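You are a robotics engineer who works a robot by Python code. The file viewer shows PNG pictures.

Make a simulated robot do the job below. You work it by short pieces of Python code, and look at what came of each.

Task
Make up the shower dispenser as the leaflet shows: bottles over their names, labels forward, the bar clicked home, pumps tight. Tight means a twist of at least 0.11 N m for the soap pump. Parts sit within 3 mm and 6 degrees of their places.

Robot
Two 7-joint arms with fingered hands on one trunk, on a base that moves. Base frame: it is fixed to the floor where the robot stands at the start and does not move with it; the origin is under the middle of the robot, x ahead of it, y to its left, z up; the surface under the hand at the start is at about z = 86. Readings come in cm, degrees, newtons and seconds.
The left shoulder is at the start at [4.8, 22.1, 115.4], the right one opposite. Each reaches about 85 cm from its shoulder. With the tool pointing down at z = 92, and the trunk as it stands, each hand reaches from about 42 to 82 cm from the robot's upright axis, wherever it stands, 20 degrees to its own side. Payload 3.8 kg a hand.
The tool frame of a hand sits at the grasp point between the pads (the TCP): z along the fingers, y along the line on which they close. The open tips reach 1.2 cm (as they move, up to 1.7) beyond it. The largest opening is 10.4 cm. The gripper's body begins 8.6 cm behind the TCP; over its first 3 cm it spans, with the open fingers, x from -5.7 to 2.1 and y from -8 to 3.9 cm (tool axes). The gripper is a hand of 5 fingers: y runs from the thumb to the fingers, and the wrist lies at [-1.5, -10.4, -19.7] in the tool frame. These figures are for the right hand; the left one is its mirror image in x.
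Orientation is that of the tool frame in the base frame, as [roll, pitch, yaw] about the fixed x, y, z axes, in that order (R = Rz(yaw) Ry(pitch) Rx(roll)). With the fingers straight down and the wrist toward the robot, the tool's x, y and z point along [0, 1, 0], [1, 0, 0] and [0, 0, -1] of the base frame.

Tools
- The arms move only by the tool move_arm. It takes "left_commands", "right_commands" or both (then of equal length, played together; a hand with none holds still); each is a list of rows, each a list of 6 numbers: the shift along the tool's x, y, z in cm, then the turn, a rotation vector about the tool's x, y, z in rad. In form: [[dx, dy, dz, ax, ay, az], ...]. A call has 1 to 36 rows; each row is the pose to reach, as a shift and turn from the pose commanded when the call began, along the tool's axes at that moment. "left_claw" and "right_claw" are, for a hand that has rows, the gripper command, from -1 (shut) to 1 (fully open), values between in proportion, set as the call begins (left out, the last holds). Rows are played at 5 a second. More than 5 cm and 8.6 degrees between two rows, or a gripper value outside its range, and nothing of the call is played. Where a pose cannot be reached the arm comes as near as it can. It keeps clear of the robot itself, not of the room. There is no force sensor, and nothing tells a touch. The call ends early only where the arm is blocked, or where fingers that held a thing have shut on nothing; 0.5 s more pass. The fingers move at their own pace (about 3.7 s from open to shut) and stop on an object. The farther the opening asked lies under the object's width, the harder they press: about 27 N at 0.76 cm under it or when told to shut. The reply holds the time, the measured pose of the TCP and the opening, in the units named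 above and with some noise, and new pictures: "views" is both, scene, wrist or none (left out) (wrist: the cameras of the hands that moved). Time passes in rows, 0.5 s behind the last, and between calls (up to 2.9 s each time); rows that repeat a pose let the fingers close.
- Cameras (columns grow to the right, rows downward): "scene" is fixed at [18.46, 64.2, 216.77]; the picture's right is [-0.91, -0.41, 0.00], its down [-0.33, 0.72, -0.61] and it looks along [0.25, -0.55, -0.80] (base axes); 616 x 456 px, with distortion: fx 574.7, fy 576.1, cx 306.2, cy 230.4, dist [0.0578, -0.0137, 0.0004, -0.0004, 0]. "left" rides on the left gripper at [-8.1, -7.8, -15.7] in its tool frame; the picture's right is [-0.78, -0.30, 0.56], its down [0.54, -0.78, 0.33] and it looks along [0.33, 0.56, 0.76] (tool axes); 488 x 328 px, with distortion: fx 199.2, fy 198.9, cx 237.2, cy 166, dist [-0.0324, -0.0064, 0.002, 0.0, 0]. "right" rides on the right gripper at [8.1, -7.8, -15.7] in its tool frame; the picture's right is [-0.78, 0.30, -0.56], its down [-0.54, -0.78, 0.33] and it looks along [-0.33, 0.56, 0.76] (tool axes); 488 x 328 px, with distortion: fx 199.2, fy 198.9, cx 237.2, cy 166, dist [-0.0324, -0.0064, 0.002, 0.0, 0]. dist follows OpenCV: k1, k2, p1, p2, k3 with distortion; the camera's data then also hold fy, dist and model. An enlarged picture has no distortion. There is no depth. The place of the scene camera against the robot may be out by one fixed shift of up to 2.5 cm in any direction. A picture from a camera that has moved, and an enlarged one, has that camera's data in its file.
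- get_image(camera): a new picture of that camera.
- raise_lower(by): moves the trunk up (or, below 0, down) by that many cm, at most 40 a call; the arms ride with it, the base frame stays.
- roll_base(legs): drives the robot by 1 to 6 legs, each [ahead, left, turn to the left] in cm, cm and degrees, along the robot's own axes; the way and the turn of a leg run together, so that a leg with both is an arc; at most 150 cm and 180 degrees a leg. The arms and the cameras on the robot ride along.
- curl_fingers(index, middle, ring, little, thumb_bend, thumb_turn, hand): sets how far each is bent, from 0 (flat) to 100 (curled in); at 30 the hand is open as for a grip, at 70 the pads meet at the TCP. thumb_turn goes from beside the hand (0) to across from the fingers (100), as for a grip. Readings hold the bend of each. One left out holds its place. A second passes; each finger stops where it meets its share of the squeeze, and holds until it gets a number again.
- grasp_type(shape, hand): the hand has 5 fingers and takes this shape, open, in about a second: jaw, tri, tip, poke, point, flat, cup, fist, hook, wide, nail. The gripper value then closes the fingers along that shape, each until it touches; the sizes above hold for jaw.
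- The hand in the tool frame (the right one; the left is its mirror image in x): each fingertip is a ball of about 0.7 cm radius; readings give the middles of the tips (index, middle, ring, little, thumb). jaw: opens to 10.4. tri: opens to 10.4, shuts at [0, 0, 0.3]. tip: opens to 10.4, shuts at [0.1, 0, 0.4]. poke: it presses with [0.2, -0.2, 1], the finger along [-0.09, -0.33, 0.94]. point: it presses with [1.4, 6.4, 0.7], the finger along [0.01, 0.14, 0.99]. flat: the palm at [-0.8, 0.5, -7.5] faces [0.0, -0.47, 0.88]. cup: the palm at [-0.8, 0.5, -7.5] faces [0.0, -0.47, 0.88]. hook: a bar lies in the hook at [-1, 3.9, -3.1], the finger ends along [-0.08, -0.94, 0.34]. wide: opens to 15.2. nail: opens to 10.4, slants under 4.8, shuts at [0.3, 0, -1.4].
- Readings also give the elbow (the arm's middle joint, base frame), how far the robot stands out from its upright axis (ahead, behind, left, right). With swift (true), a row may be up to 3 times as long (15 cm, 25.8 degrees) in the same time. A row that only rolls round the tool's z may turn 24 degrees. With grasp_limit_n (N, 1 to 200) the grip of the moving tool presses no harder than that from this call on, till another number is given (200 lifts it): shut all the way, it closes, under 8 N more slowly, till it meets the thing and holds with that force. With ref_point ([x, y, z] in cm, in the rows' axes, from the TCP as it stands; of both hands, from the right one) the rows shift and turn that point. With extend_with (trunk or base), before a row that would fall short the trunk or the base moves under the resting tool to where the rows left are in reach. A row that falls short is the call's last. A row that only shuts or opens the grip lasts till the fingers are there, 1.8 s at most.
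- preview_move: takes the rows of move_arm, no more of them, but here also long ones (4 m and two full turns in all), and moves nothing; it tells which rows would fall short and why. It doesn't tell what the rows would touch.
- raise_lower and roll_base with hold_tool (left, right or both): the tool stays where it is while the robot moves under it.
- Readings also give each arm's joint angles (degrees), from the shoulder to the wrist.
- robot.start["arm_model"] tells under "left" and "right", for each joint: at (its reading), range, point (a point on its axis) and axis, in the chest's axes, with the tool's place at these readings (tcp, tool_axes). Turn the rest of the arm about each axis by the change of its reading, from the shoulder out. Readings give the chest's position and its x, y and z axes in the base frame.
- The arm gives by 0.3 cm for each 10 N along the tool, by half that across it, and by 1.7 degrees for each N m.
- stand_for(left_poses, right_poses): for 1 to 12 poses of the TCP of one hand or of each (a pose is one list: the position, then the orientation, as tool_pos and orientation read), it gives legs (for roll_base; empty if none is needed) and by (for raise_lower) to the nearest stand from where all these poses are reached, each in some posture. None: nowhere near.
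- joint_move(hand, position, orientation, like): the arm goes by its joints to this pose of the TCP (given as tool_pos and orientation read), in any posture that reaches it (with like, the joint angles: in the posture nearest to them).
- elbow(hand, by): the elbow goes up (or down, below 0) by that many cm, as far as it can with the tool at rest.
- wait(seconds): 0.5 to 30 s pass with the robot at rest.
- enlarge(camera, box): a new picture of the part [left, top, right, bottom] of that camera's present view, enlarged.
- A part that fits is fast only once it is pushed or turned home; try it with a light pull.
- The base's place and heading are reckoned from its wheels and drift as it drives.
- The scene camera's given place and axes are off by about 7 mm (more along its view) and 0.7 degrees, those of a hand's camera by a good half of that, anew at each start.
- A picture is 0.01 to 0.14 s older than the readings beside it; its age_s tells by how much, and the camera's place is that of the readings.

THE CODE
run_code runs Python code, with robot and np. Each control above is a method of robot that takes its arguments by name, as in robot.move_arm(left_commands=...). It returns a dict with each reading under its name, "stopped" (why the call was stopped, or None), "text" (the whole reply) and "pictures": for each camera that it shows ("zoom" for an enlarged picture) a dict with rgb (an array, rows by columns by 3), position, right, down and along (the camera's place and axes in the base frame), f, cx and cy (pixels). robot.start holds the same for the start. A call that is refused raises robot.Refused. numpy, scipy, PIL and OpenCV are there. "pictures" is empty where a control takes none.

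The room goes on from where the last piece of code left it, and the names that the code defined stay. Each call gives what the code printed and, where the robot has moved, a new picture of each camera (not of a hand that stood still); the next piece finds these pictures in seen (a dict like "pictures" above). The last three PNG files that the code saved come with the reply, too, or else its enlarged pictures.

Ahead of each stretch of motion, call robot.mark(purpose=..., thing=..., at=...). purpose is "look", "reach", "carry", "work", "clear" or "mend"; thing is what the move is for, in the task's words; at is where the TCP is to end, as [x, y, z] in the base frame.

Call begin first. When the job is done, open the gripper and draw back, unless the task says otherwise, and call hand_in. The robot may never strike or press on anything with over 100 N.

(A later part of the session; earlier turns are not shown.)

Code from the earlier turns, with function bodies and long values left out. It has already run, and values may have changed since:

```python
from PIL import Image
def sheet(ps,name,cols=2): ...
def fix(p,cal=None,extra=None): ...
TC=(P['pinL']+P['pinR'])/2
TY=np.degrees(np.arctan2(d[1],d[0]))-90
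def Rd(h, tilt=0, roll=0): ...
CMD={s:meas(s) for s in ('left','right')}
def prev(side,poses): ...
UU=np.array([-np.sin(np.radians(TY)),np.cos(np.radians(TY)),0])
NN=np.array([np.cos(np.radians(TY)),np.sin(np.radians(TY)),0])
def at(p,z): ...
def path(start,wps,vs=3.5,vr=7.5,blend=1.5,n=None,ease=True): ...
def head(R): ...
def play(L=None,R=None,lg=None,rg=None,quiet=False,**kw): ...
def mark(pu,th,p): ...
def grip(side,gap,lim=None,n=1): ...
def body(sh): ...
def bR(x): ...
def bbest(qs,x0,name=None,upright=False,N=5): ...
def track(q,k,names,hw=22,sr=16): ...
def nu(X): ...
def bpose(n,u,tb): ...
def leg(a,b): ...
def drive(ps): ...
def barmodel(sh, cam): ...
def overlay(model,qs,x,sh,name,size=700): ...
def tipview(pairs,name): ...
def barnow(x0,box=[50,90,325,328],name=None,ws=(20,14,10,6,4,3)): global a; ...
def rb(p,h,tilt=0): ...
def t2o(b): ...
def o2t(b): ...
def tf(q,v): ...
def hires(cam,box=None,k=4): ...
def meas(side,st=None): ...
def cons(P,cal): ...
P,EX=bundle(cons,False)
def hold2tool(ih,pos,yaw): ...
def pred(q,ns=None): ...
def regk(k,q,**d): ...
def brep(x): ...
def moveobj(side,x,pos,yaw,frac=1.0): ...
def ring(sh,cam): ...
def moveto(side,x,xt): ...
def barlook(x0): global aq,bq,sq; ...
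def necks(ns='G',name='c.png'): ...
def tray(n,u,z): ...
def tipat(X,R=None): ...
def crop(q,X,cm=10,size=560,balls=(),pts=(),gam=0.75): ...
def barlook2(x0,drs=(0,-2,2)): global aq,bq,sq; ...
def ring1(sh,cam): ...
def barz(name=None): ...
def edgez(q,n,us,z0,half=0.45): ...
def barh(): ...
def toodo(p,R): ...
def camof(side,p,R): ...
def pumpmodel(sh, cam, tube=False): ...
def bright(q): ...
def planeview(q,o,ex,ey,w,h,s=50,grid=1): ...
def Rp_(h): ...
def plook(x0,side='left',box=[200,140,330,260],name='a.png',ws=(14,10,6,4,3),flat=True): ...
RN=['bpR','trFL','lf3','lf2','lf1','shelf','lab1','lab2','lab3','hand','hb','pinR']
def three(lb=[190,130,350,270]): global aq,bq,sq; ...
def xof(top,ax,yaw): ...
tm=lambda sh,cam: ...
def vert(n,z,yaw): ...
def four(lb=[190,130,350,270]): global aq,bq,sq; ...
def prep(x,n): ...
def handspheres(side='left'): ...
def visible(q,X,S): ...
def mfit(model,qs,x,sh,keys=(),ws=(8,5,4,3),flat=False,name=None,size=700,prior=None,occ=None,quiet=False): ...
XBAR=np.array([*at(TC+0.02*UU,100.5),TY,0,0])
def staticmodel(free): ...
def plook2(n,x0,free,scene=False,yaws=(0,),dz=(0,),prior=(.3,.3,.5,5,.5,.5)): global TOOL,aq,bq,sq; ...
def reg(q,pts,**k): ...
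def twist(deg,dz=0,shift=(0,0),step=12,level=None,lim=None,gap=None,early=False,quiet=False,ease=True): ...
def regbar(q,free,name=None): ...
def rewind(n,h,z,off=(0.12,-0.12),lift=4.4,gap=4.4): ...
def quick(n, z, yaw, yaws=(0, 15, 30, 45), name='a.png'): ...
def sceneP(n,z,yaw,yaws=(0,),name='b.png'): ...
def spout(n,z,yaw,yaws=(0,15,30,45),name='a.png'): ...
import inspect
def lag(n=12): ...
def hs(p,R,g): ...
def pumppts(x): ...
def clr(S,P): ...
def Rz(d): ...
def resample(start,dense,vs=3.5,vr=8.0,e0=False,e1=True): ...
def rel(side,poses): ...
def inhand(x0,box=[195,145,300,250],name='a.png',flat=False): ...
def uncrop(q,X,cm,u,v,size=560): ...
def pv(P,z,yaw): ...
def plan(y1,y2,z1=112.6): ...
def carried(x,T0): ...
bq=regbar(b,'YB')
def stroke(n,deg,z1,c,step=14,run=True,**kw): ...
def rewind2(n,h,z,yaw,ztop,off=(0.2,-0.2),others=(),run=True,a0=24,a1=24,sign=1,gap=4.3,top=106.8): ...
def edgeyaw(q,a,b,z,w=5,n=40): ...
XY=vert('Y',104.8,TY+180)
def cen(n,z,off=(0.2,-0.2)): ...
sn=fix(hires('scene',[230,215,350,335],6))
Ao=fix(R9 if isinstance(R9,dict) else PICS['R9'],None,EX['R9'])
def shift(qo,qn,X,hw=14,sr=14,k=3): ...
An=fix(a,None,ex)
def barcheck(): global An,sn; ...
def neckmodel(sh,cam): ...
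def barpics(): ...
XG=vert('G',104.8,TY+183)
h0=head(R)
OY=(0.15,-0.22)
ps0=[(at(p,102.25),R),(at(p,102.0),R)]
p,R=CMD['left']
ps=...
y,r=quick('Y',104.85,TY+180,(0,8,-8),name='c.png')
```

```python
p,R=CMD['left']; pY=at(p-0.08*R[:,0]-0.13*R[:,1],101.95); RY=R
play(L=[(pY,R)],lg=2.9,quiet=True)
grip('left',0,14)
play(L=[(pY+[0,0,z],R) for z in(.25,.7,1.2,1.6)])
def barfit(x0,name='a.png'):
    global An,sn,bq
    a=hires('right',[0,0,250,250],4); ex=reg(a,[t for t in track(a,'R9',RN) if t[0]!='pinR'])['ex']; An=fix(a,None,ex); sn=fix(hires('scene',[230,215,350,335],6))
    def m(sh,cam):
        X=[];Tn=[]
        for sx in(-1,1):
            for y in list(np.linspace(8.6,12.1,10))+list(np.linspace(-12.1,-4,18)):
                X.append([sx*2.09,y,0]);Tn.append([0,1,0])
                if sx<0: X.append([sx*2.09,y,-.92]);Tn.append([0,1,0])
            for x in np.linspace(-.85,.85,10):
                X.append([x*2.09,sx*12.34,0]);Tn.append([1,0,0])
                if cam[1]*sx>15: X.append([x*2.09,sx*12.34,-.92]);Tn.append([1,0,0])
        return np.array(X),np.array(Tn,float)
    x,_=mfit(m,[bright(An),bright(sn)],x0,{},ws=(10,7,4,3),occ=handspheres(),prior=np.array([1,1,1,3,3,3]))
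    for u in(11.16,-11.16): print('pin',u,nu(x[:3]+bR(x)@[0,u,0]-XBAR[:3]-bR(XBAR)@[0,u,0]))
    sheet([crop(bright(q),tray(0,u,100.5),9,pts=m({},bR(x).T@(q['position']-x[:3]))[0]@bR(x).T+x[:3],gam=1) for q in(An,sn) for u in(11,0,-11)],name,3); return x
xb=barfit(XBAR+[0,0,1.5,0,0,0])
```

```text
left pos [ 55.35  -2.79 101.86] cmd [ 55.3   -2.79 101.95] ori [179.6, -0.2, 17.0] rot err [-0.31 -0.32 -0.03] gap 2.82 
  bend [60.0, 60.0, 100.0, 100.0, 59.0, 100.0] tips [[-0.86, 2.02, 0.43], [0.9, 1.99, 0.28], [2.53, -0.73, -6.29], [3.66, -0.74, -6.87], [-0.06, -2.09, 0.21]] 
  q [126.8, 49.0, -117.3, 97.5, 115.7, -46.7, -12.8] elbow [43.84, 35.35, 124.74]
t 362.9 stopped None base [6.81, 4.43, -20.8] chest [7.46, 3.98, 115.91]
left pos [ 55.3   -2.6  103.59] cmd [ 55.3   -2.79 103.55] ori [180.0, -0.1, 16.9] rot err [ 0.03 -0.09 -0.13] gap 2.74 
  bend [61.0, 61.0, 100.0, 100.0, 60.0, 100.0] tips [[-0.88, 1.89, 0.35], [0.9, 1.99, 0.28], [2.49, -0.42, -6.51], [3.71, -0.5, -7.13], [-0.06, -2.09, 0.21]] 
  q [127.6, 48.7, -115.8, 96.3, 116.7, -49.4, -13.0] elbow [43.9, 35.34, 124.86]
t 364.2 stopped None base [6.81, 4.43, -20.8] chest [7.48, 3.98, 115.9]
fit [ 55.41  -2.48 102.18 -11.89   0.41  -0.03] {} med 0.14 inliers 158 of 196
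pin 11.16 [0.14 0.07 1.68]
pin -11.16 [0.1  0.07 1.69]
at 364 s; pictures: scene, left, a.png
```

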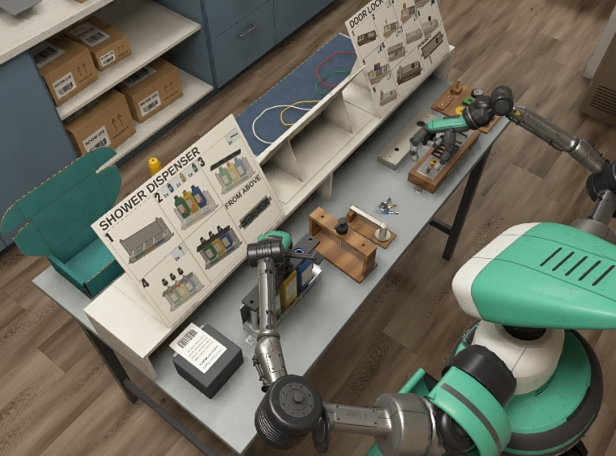

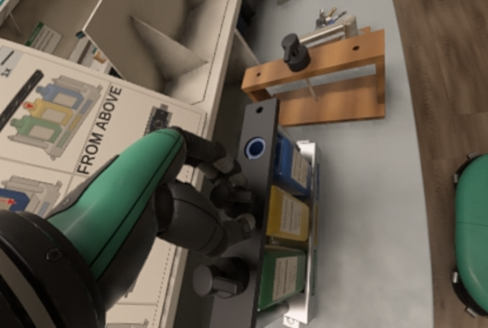

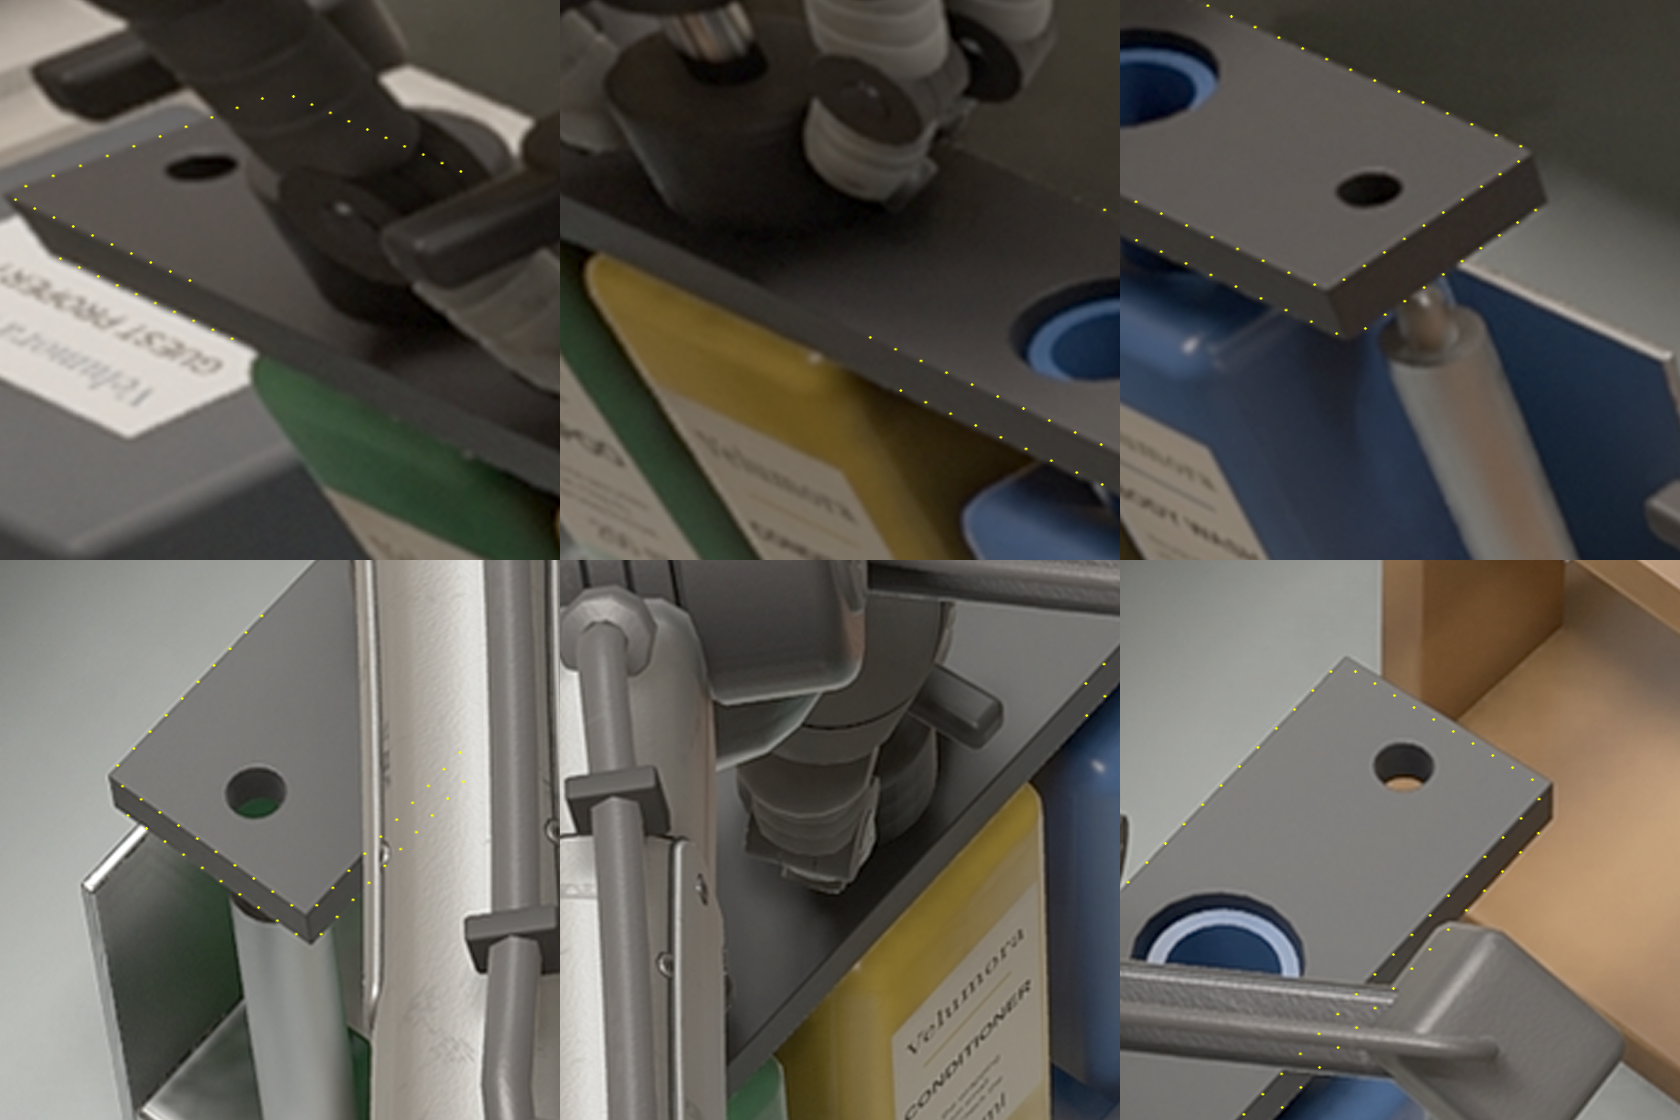

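```python
pY=pY-0.11*NN-0.05*UU
play(L=[(pY+[0,0,z],RY) for z in(1.45,1.15,.8,.45,.2)])
xb=barfit(XBAR+[0,0,.35,0,0,0])
```

```text
left pos [ 55.18  -2.51 102.05] cmd [ 55.19  -2.81 102.15] ori [179.9, -0.1, 16.9] rot err [-0.06 -0.13 -0.13] gap 2.65 
  bend [61.0, 61.0, 100.0, 100.0, 60.0, 100.0] tips [[-0.88, 1.89, 0.35], [0.79, 1.97, 0.32], [2.49, -0.42, -6.51], [3.71, -0.5, -7.13], [-0.06, -2.09, 0.21]] 
  q [126.4, 49.4, -116.4, 97.6, 115.2, -47.7, -12.5] elbow [44.27, 35.52, 124.49]
t 365.6 stopped None base [6.81, 4.43, -20.8] chest [7.48, 3.98, 115.9]
fit [ 55.26  -2.45 100.74 -11.6   -0.71  -0.04] {} med 0.41 inliers 164 of 187
pin 11.16 [-0.07  0.07  0.23]
pin -11.16 [0.   0.07 0.24]
at 366 s; pictures: scene, left, a.png
```

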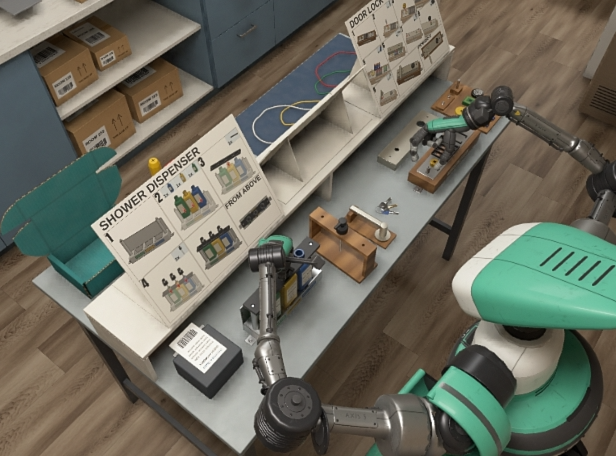

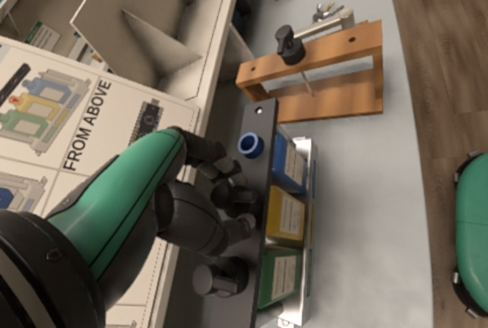

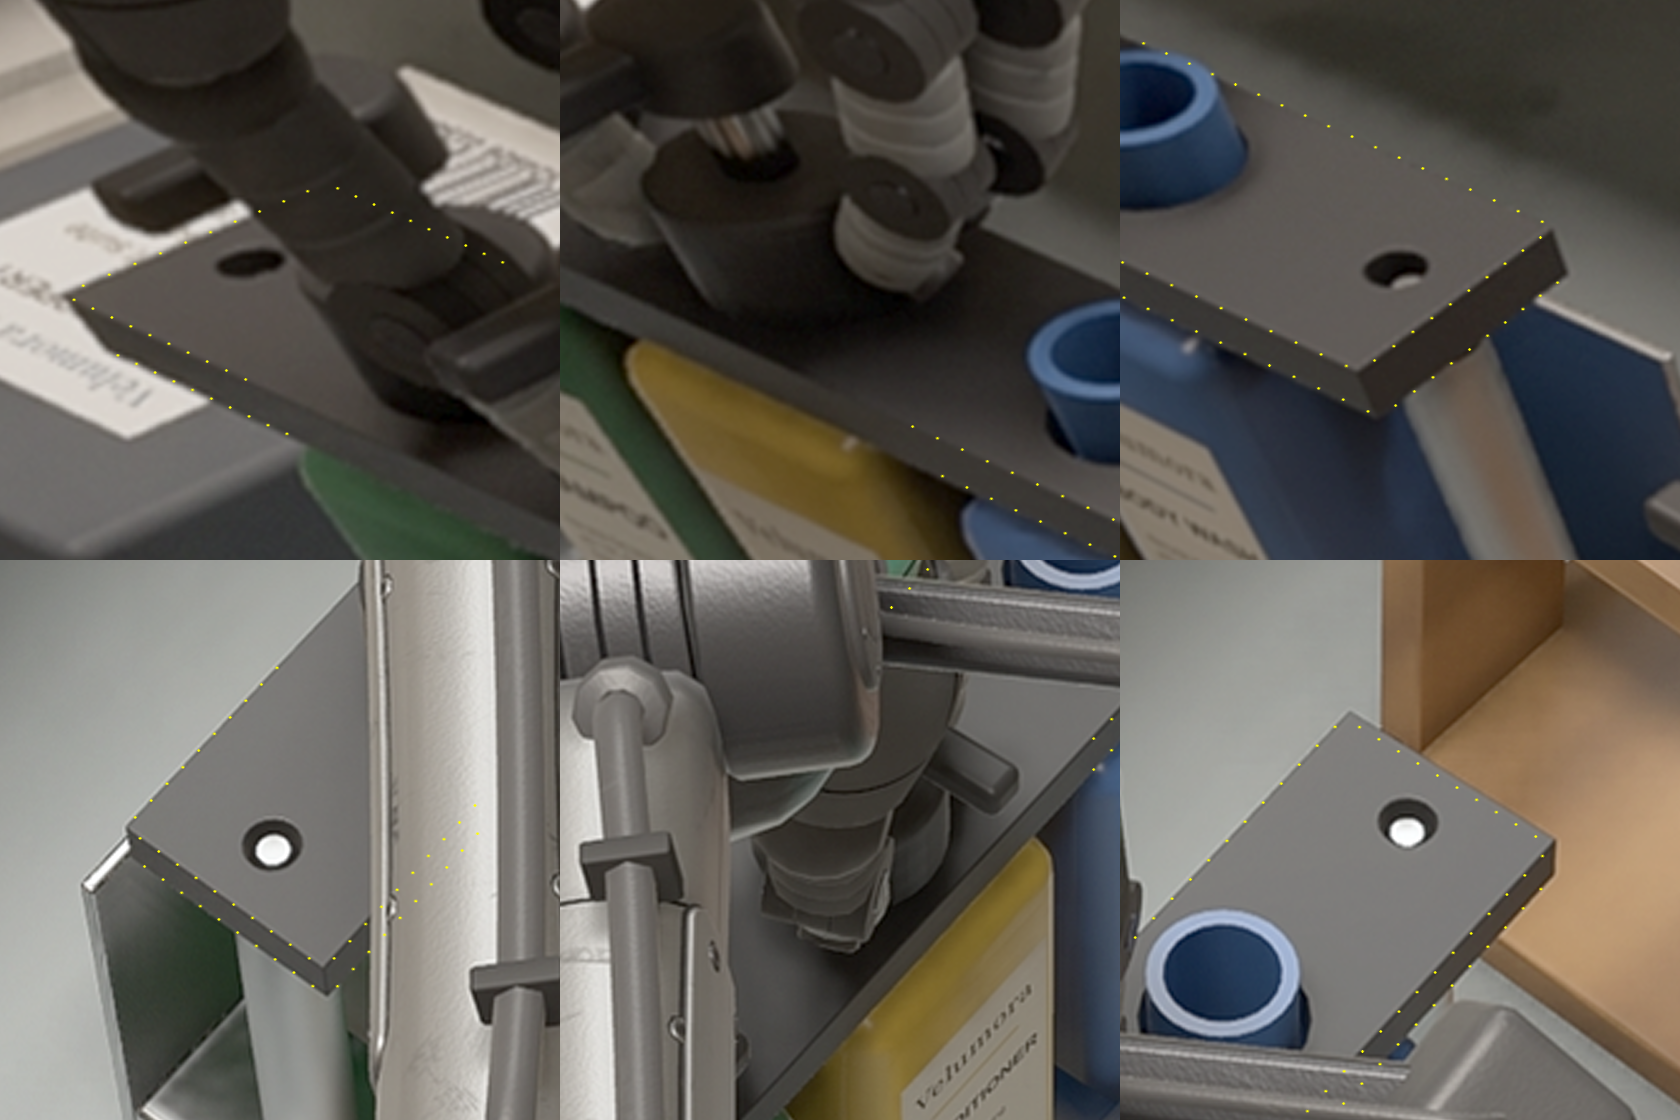

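```python
pY=pY+0.04*NN-0.07*UU
mark('work','bar, pressed home',pY)
play(L=[(pY+[0,0,z],RY) for z in(0.05,-.15,-.35,-.55)])
xb=barfit(XBAR+[0,0,.05,0,0,0],name='b.png'); barcheck(); barpics()
```

```text
left pos [ 55.2   -2.84 101.79] cmd [ 55.21  -2.89 101.4 ] ori [179.9, -0.1, 17.0] rot err [-0.06 -0.13 -0.03] gap 2.65 
  bend [61.0, 61.0, 100.0, 100.0, 60.0, 100.0] tips [[-0.88, 1.89, 0.35], [0.91, 1.86, 0.33], [2.49, -0.42, -6.51], [3.71, -0.5, -7.13], [-0.06, -2.09, 0.21]] 
  q [125.8, 49.1, -116.3, 97.4, 114.9, -47.1, -12.5] elbow [44.21, 35.56, 124.08]
t 366.6 stopped None base [6.81, 4.43, -20.8] chest [7.4, 4.02, 115.92]
fit [ 55.31  -2.55 100.43 -11.58  -0.35   0.24] {} med 0.43 inliers 170 of 196
pin 11.16 [ 0.   -0.02 -0.02]
pin -11.16 [ 0.08 -0.02 -0.11]
barR [1.5  0.33] [-0.83  0.33] 0.99 0.99 n,u,z [ 0.05 -0.01 -0.07] [0.06]
barL [0.5 1.5] [ 0.83 -0.33] 0.9 0.97 n,u,z [-0.02 -0.04 -0.04] [0.42]
Glab [ 0.   -0.67] 0.99 n,z [0.02 0.03] | Ylab [-2.67  1.33] 0.99 n,z [-0.16  0.02] | Blab [0.33 0.  ] 1.0 n,z [ 0.02 -0.01] |
at 367 s; pictures: scene, left, b.png, a.png
```

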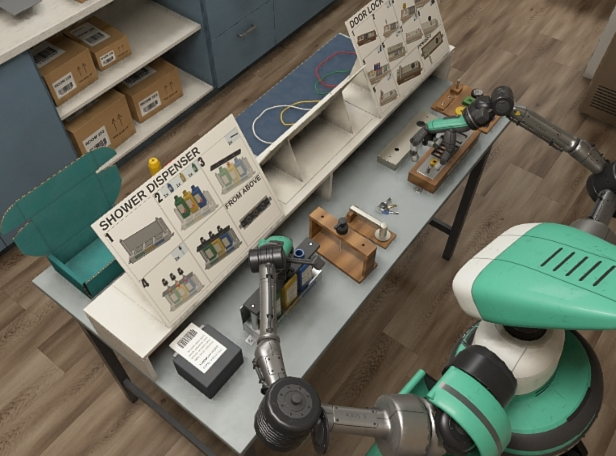

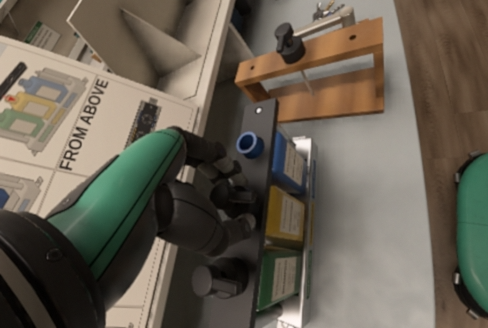

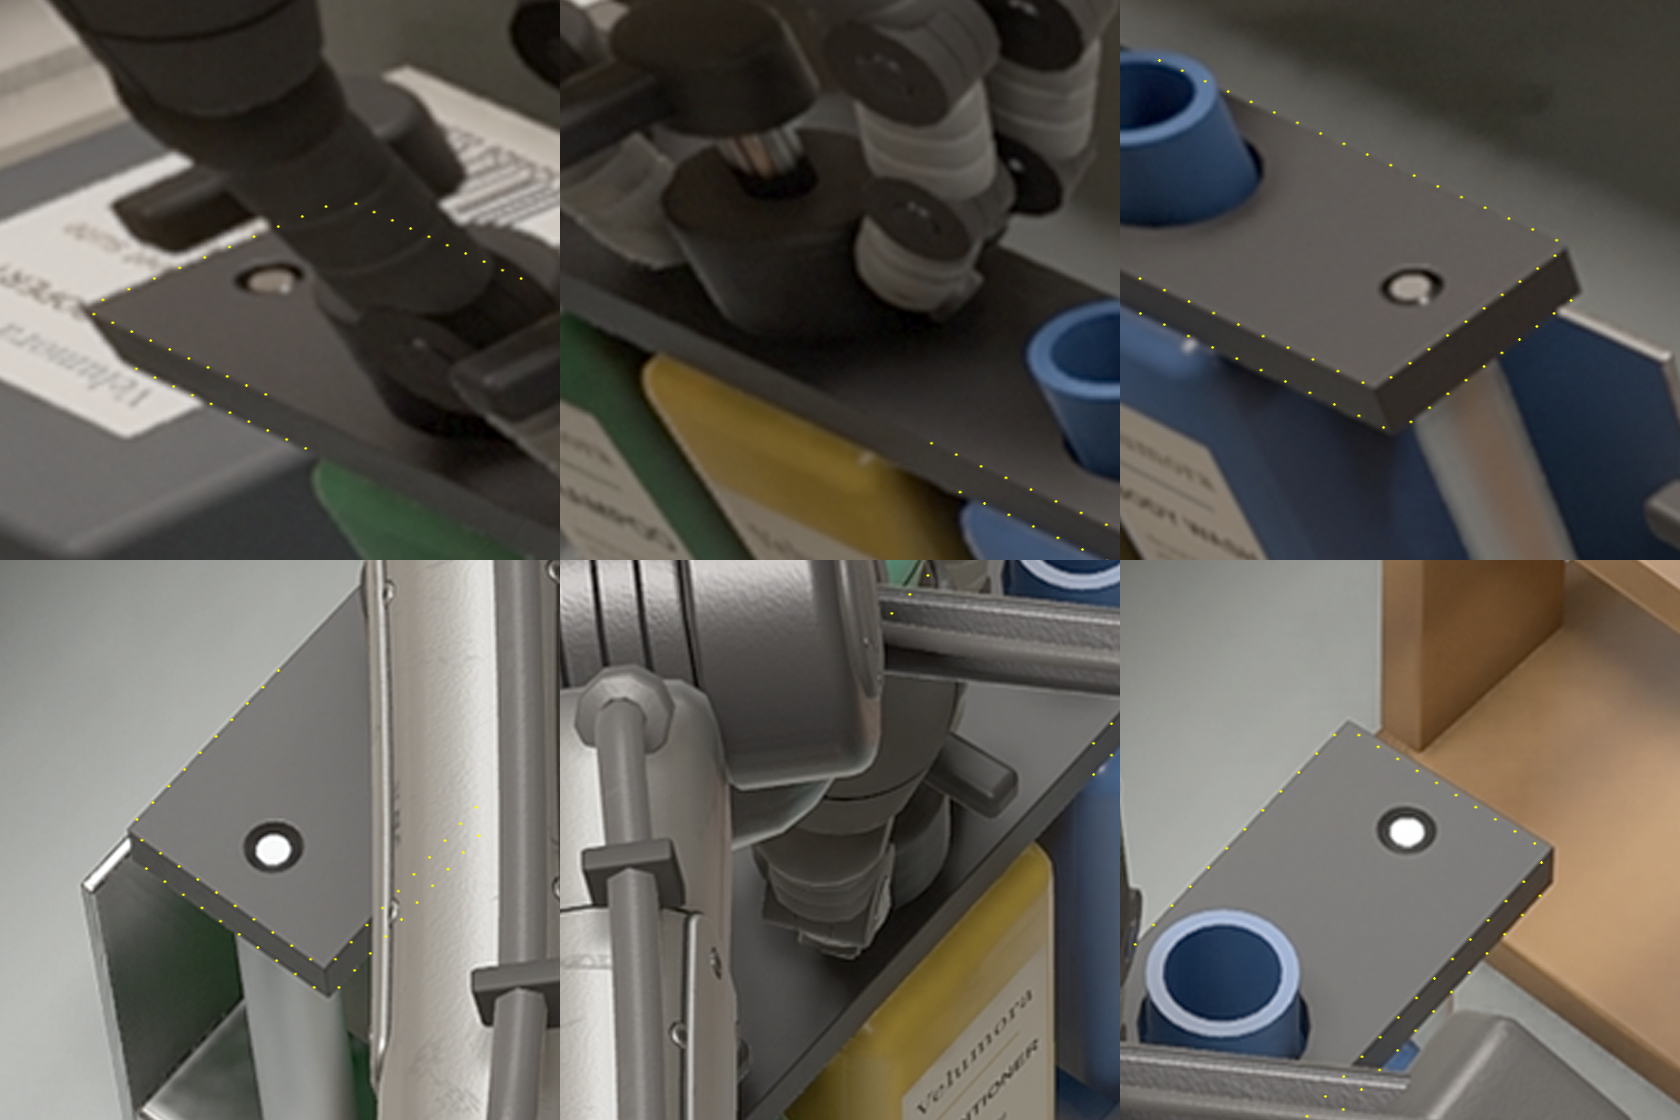

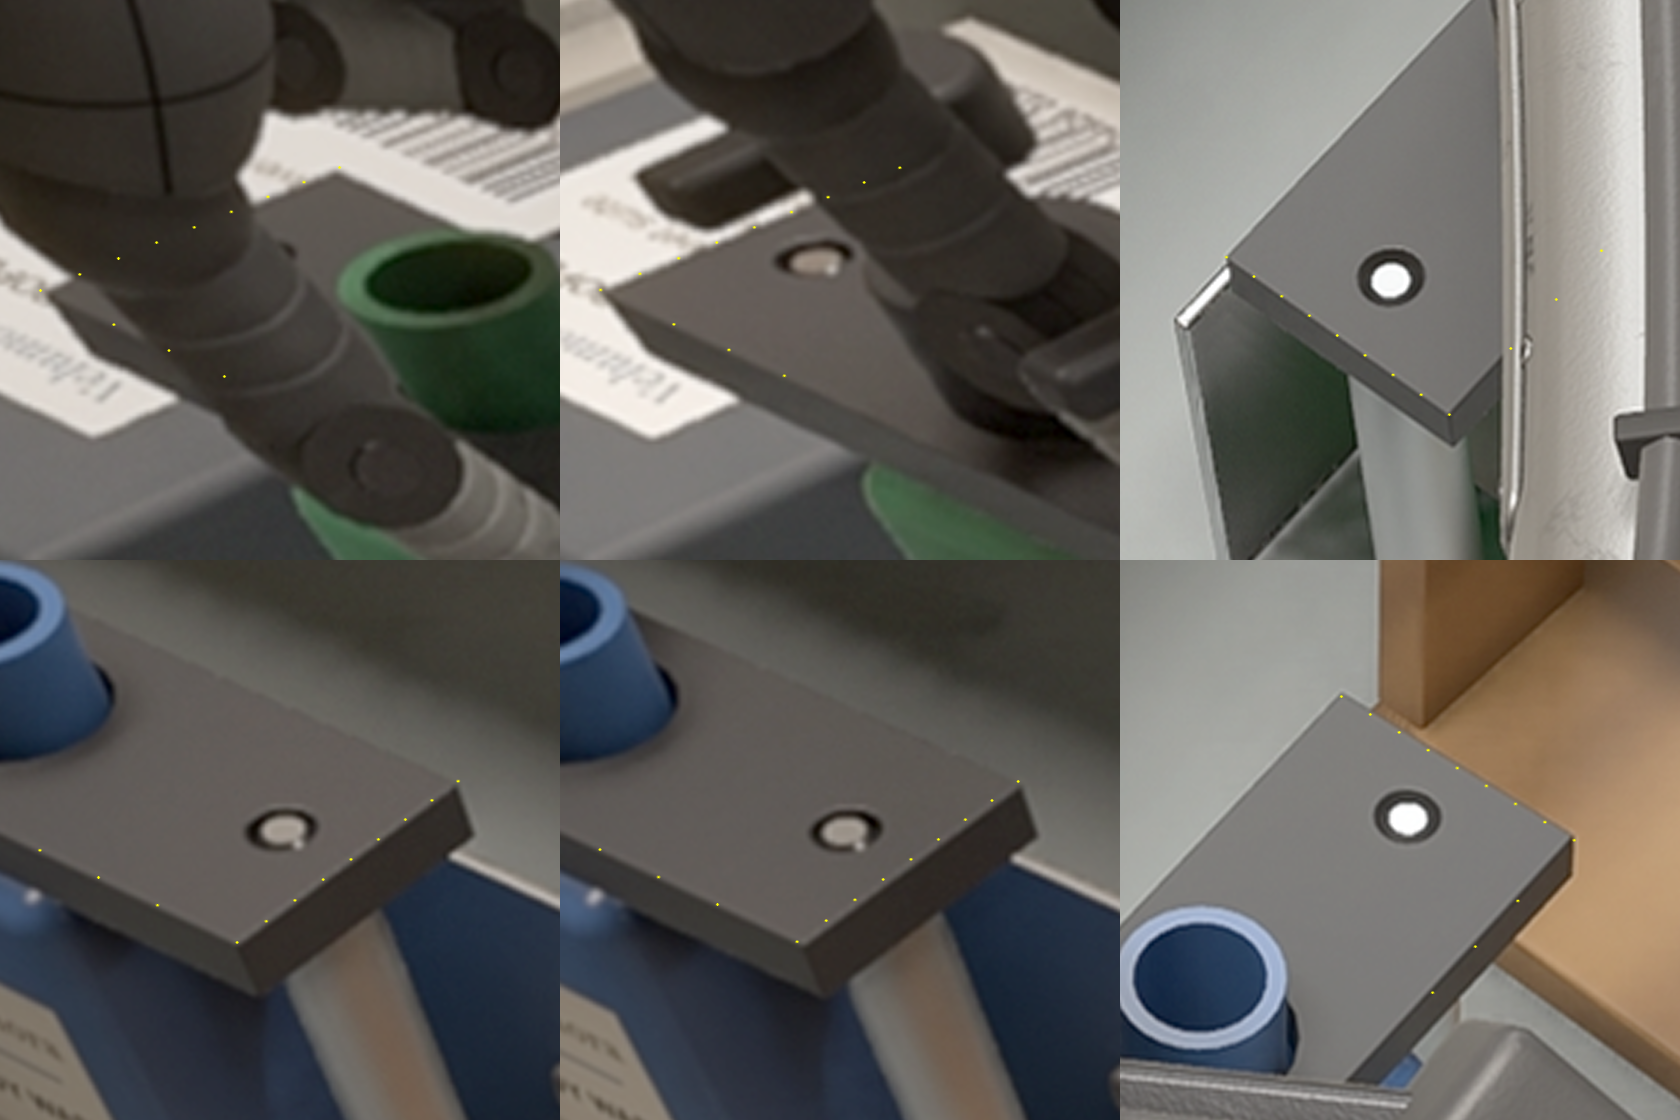

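```python
play(L=[(pY+[0,0,z],RY) for z in(-.8,-1.05)])
barcheck(); print()
mark('work','light pull on the bar',pY+[0,0,.3])
play(L=[(pY+[0,0,z],RY) for z in(-.7,-.3,0,.15,.28)])
xb=barfit(XBAR+[0,0,.05,0,0,0],name='b.png'); barcheck(); barpics()
y,r=quick('Y',104.85,TY+180,(0,),name='c.png'); lag(1)
```

```text
left pos [ 55.33  -2.81 101.63] cmd [ 55.21  -2.89 100.9 ] ori [179.7, -0.1, 17.1] rot err [-0.25 -0.2   0.07] gap 2.71 
  bend [62.0, 62.0, 100.0, 100.0, 60.0, 100.0] tips [[-0.88, 1.89, 0.35], [0.91, 1.86, 0.33], [2.49, -0.42, -6.51], [3.71, -0.5, -7.13], [-0.06, -2.09, 0.21]] 
  q [125.5, 49.1, -116.2, 97.4, 114.7, -46.9, -12.4] elbow [44.3, 35.59, 123.97]
t 367.4 stopped None base [6.81, 4.43, -20.8] chest [7.34, 4.07, 115.81]
barR [2.   0.17] [-0.83 -0.17] 0.99 0.99 n,u,z [ 0.07 -0.02 -0.06] [0.1]
barL [0.5 1.5] [ 1.17 -0.67] 0.9 0.95 n,u,z [-0.02 -0.06 -0.03] [0.44]
Glab [ 0.   -0.67] 0.99 n,z [0.02 0.03] | Ylab [-2.    1.67] 0.98 n,z [-0.14 -0.02] | Blab [0.33 0.  ] 1.0 n,z [ 0.02 -0.01] | 
left pos [ 55.28  -2.79 102.16] cmd [ 55.21  -2.89 102.23] ori [-180.0, 0.0, 17.0] rot err [ 0.    0.   -0.03] gap 2.63 
  bend [61.0, 61.0, 100.0, 100.0, 60.0, 100.0] tips [[-0.88, 1.89, 0.35], [0.91, 1.86, 0.33], [2.49, -0.42, -6.51], [3.71, -0.5, -7.13], [-0.06, -2.09, 0.21]] 
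  q [126.9, 48.8, -116.8, 97.3, 115.7, -47.5, -12.5] elbow [43.87, 35.1, 124.55]
t 368.7 stopped None base [6.81, 4.43, -20.8] chest [7.48, 3.91, 115.8]
fit [ 55.29  -2.56 100.75 -11.45  -0.63   0.44] {} med 0.38 inliers 156 of 189
pin 11.16 [-0.04 -0.04  0.34]
pin -11.16 [ 0.08 -0.04  0.16]
barR [-0.17 -3.83] [-0.33 -4.  ] 0.99 0.99 n,u,z [ 0.05 -0.03  0.22] [0.03]
barL [-4.67 -3.67] [ 1.17 -4.5 ] 0.89 0.96 n,u,z [-0.06 -0.06  0.29] [0.91]
Glab [-4.   -5.33] 0.99 n,z [-0.01  0.39] | Ylab [-5.67 -2.33] 0.99 n,z [-0.2   0.32] | Blab [0.33 0.33] 1.0 n,z [ 0.01 -0.03] | [(51, 170)] spout 169.5 from forward 1.3, to hand -120.4, hand -70.1 in hand [-0.04 -0.03 -3.04]
rot lag [-0.14 -0.02 -0.06] sd [0. 0. 0.] pos [ 0.02  0.11 -0.06] sd [0. 0. 0.]
at 369 s; pictures: scene, left, b.png, a.png, c.png
```

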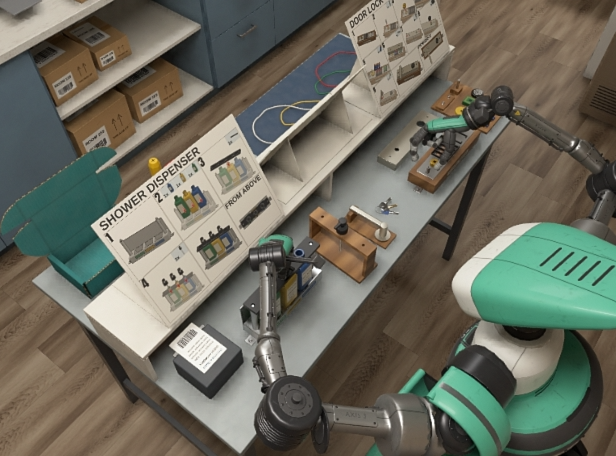

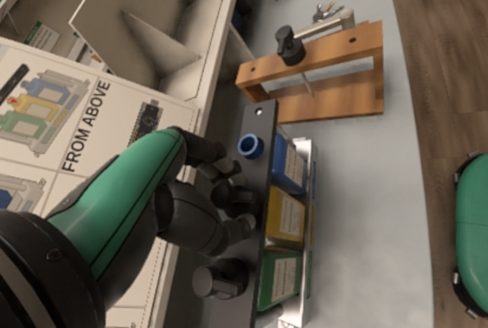

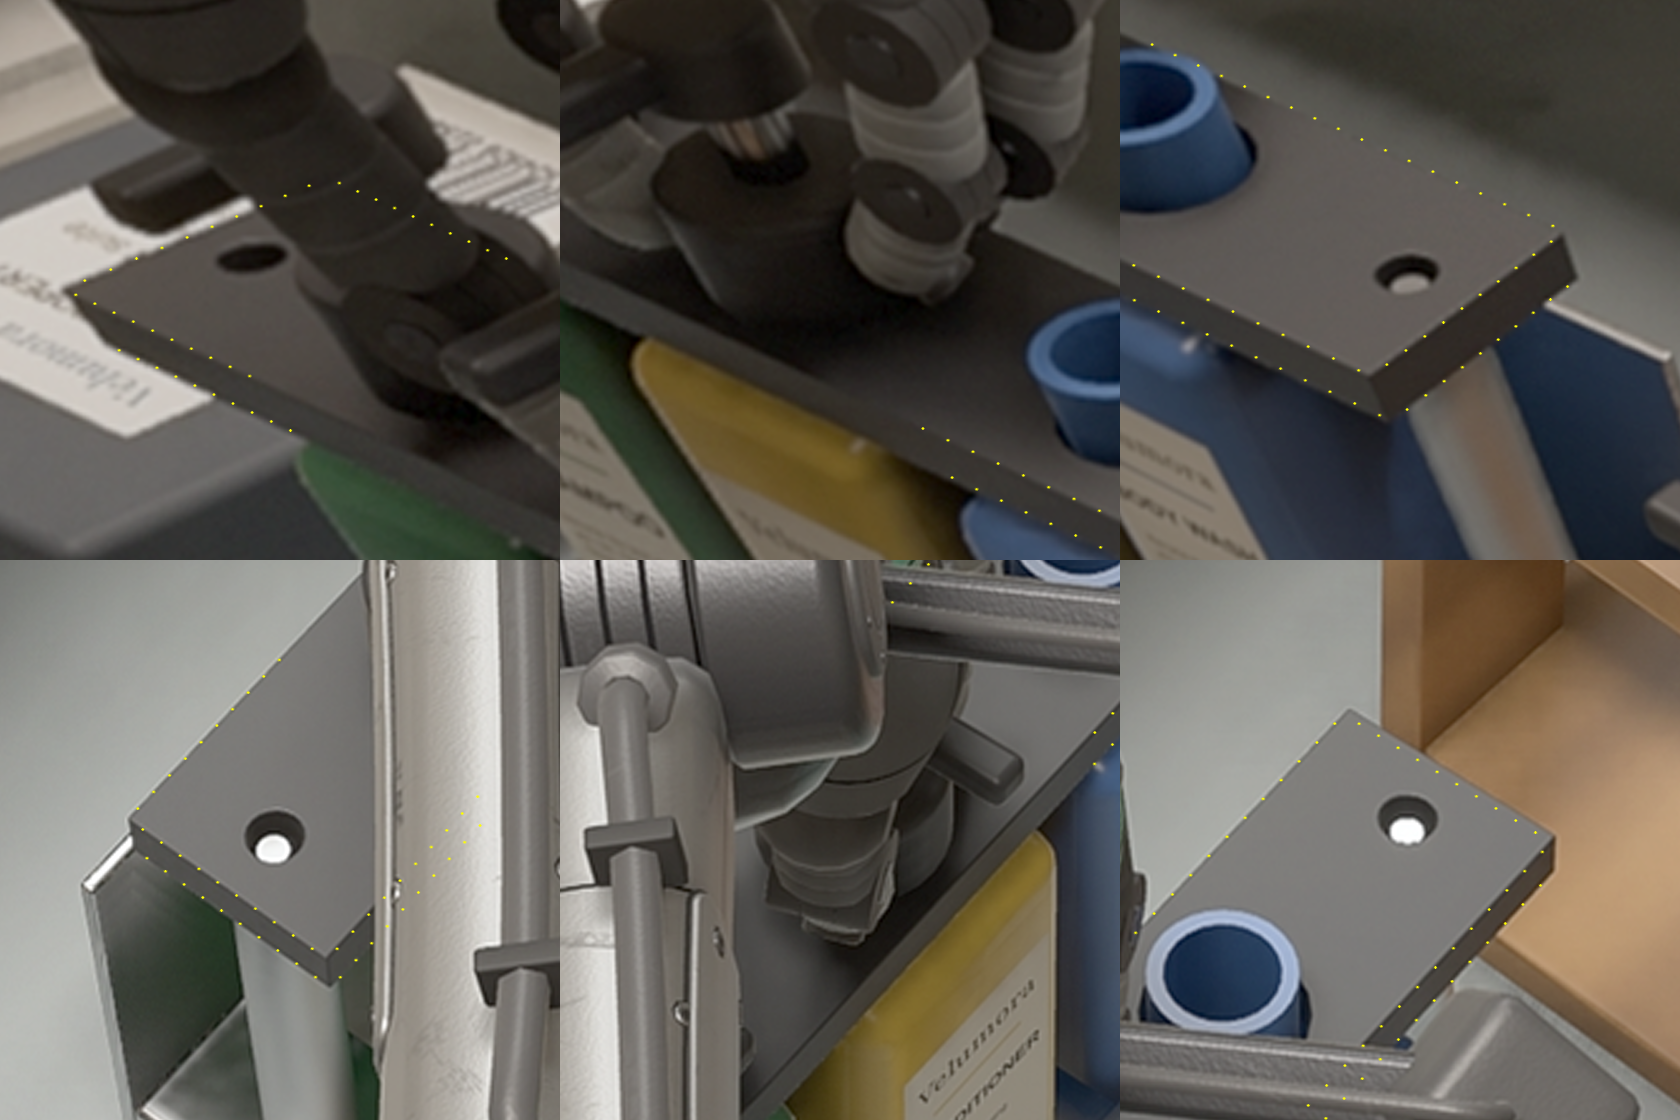

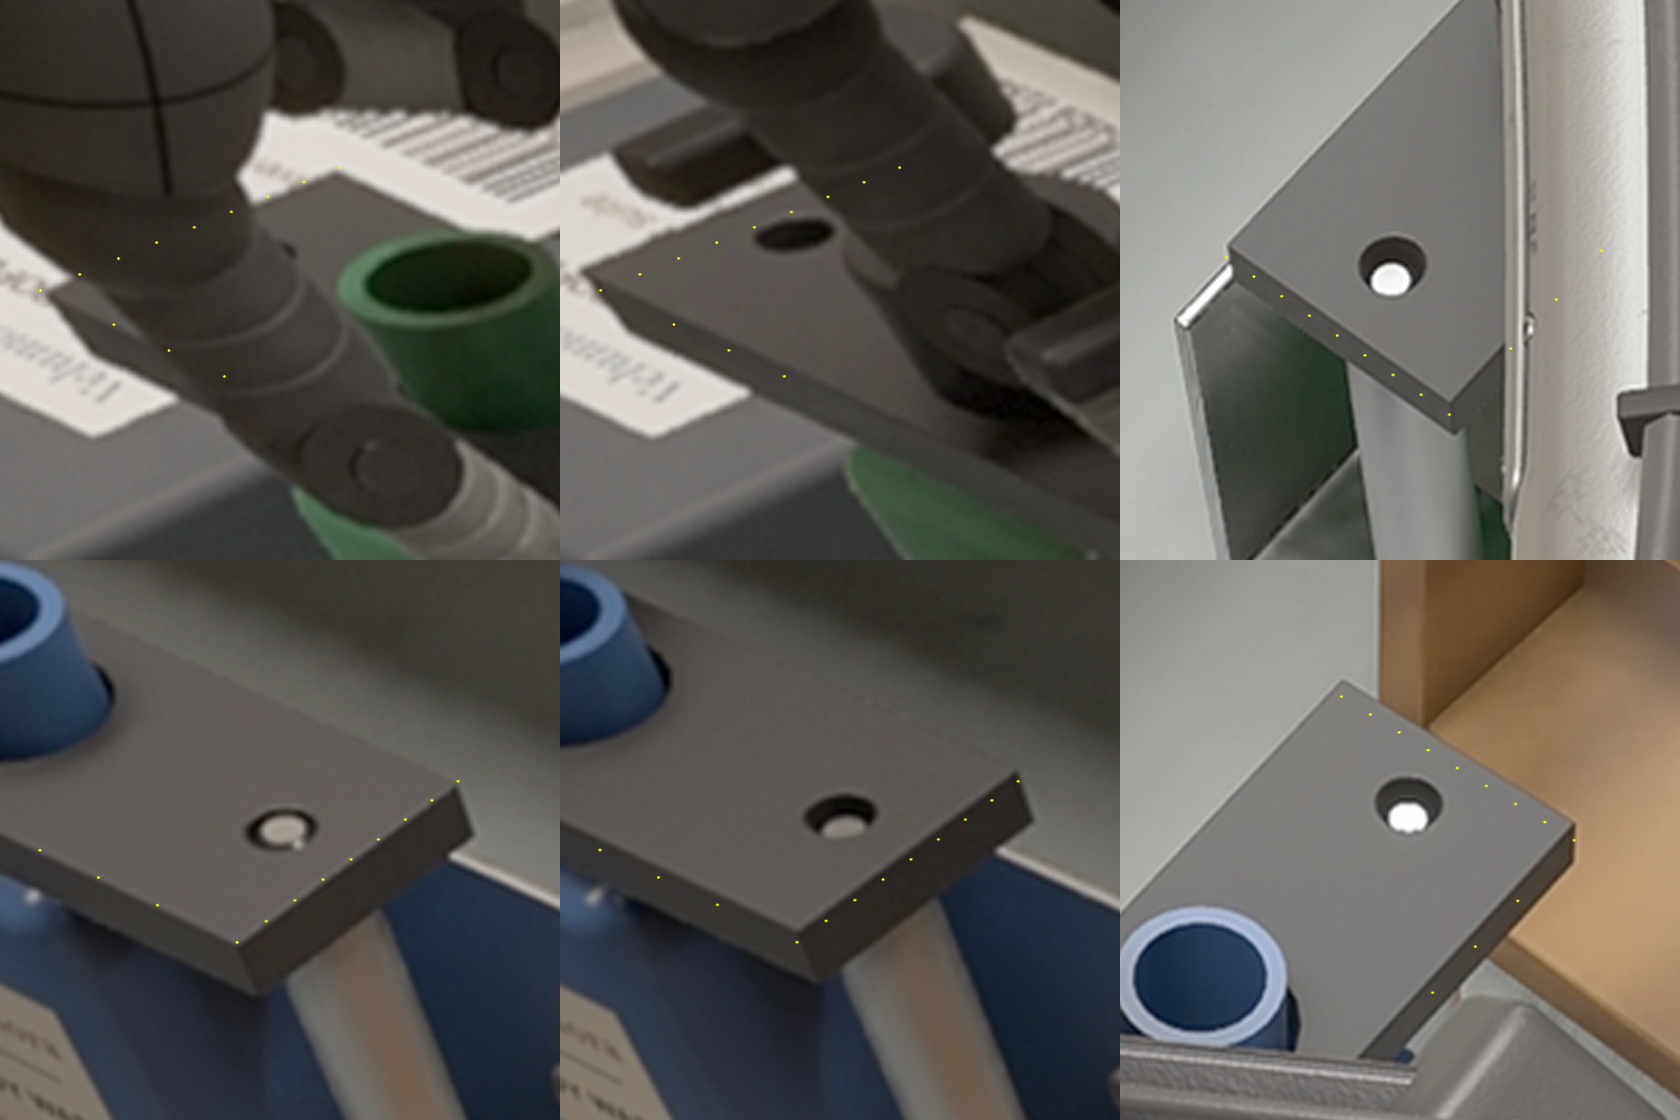

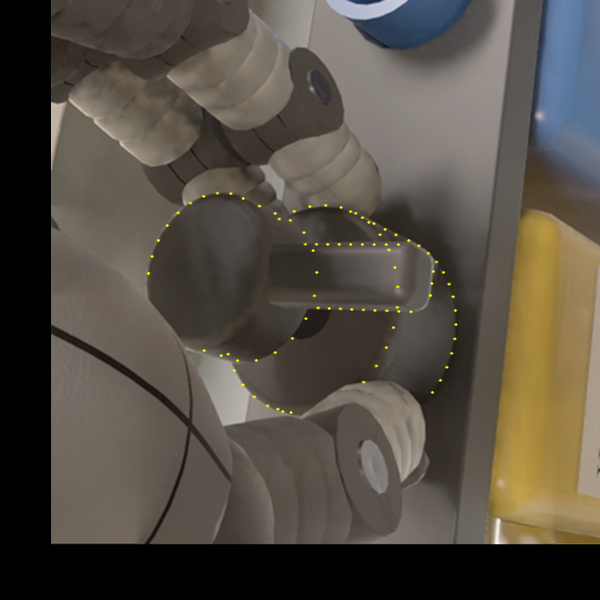

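```python
for k in P:
    v=nu(P[k]-at(TC,0))
    if abs(v[0])<6 and abs(v[1])<17: print(k,v)
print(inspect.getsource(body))
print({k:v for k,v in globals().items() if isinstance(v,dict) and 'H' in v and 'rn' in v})
A=bright(fix(hires('right',[40,70,180,175],6))); Image.fromarray(A['rgb']).resize((1400,1050),Image.LANCZOS).save('a.png')
L=bright(fix(hires('left',[190,80,360,328],4))); Image.fromarray(L['rgb']).save('b.png')
```

```text
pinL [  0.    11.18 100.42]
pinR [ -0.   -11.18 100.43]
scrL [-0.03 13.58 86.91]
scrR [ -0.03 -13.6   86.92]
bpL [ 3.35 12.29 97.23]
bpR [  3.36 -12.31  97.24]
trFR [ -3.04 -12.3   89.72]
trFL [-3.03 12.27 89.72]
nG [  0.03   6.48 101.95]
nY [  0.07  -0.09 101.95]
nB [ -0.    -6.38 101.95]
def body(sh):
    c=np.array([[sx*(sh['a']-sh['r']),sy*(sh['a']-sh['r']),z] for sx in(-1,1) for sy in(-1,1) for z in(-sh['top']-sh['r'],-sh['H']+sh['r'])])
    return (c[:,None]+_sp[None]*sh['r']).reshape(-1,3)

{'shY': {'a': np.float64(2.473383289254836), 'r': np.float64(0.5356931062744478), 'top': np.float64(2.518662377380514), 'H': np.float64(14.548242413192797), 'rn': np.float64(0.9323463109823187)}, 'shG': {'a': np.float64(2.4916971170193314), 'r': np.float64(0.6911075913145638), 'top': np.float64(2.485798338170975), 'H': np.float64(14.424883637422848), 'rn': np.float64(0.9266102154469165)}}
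at 369 s; pictures: a.png, b.png
```

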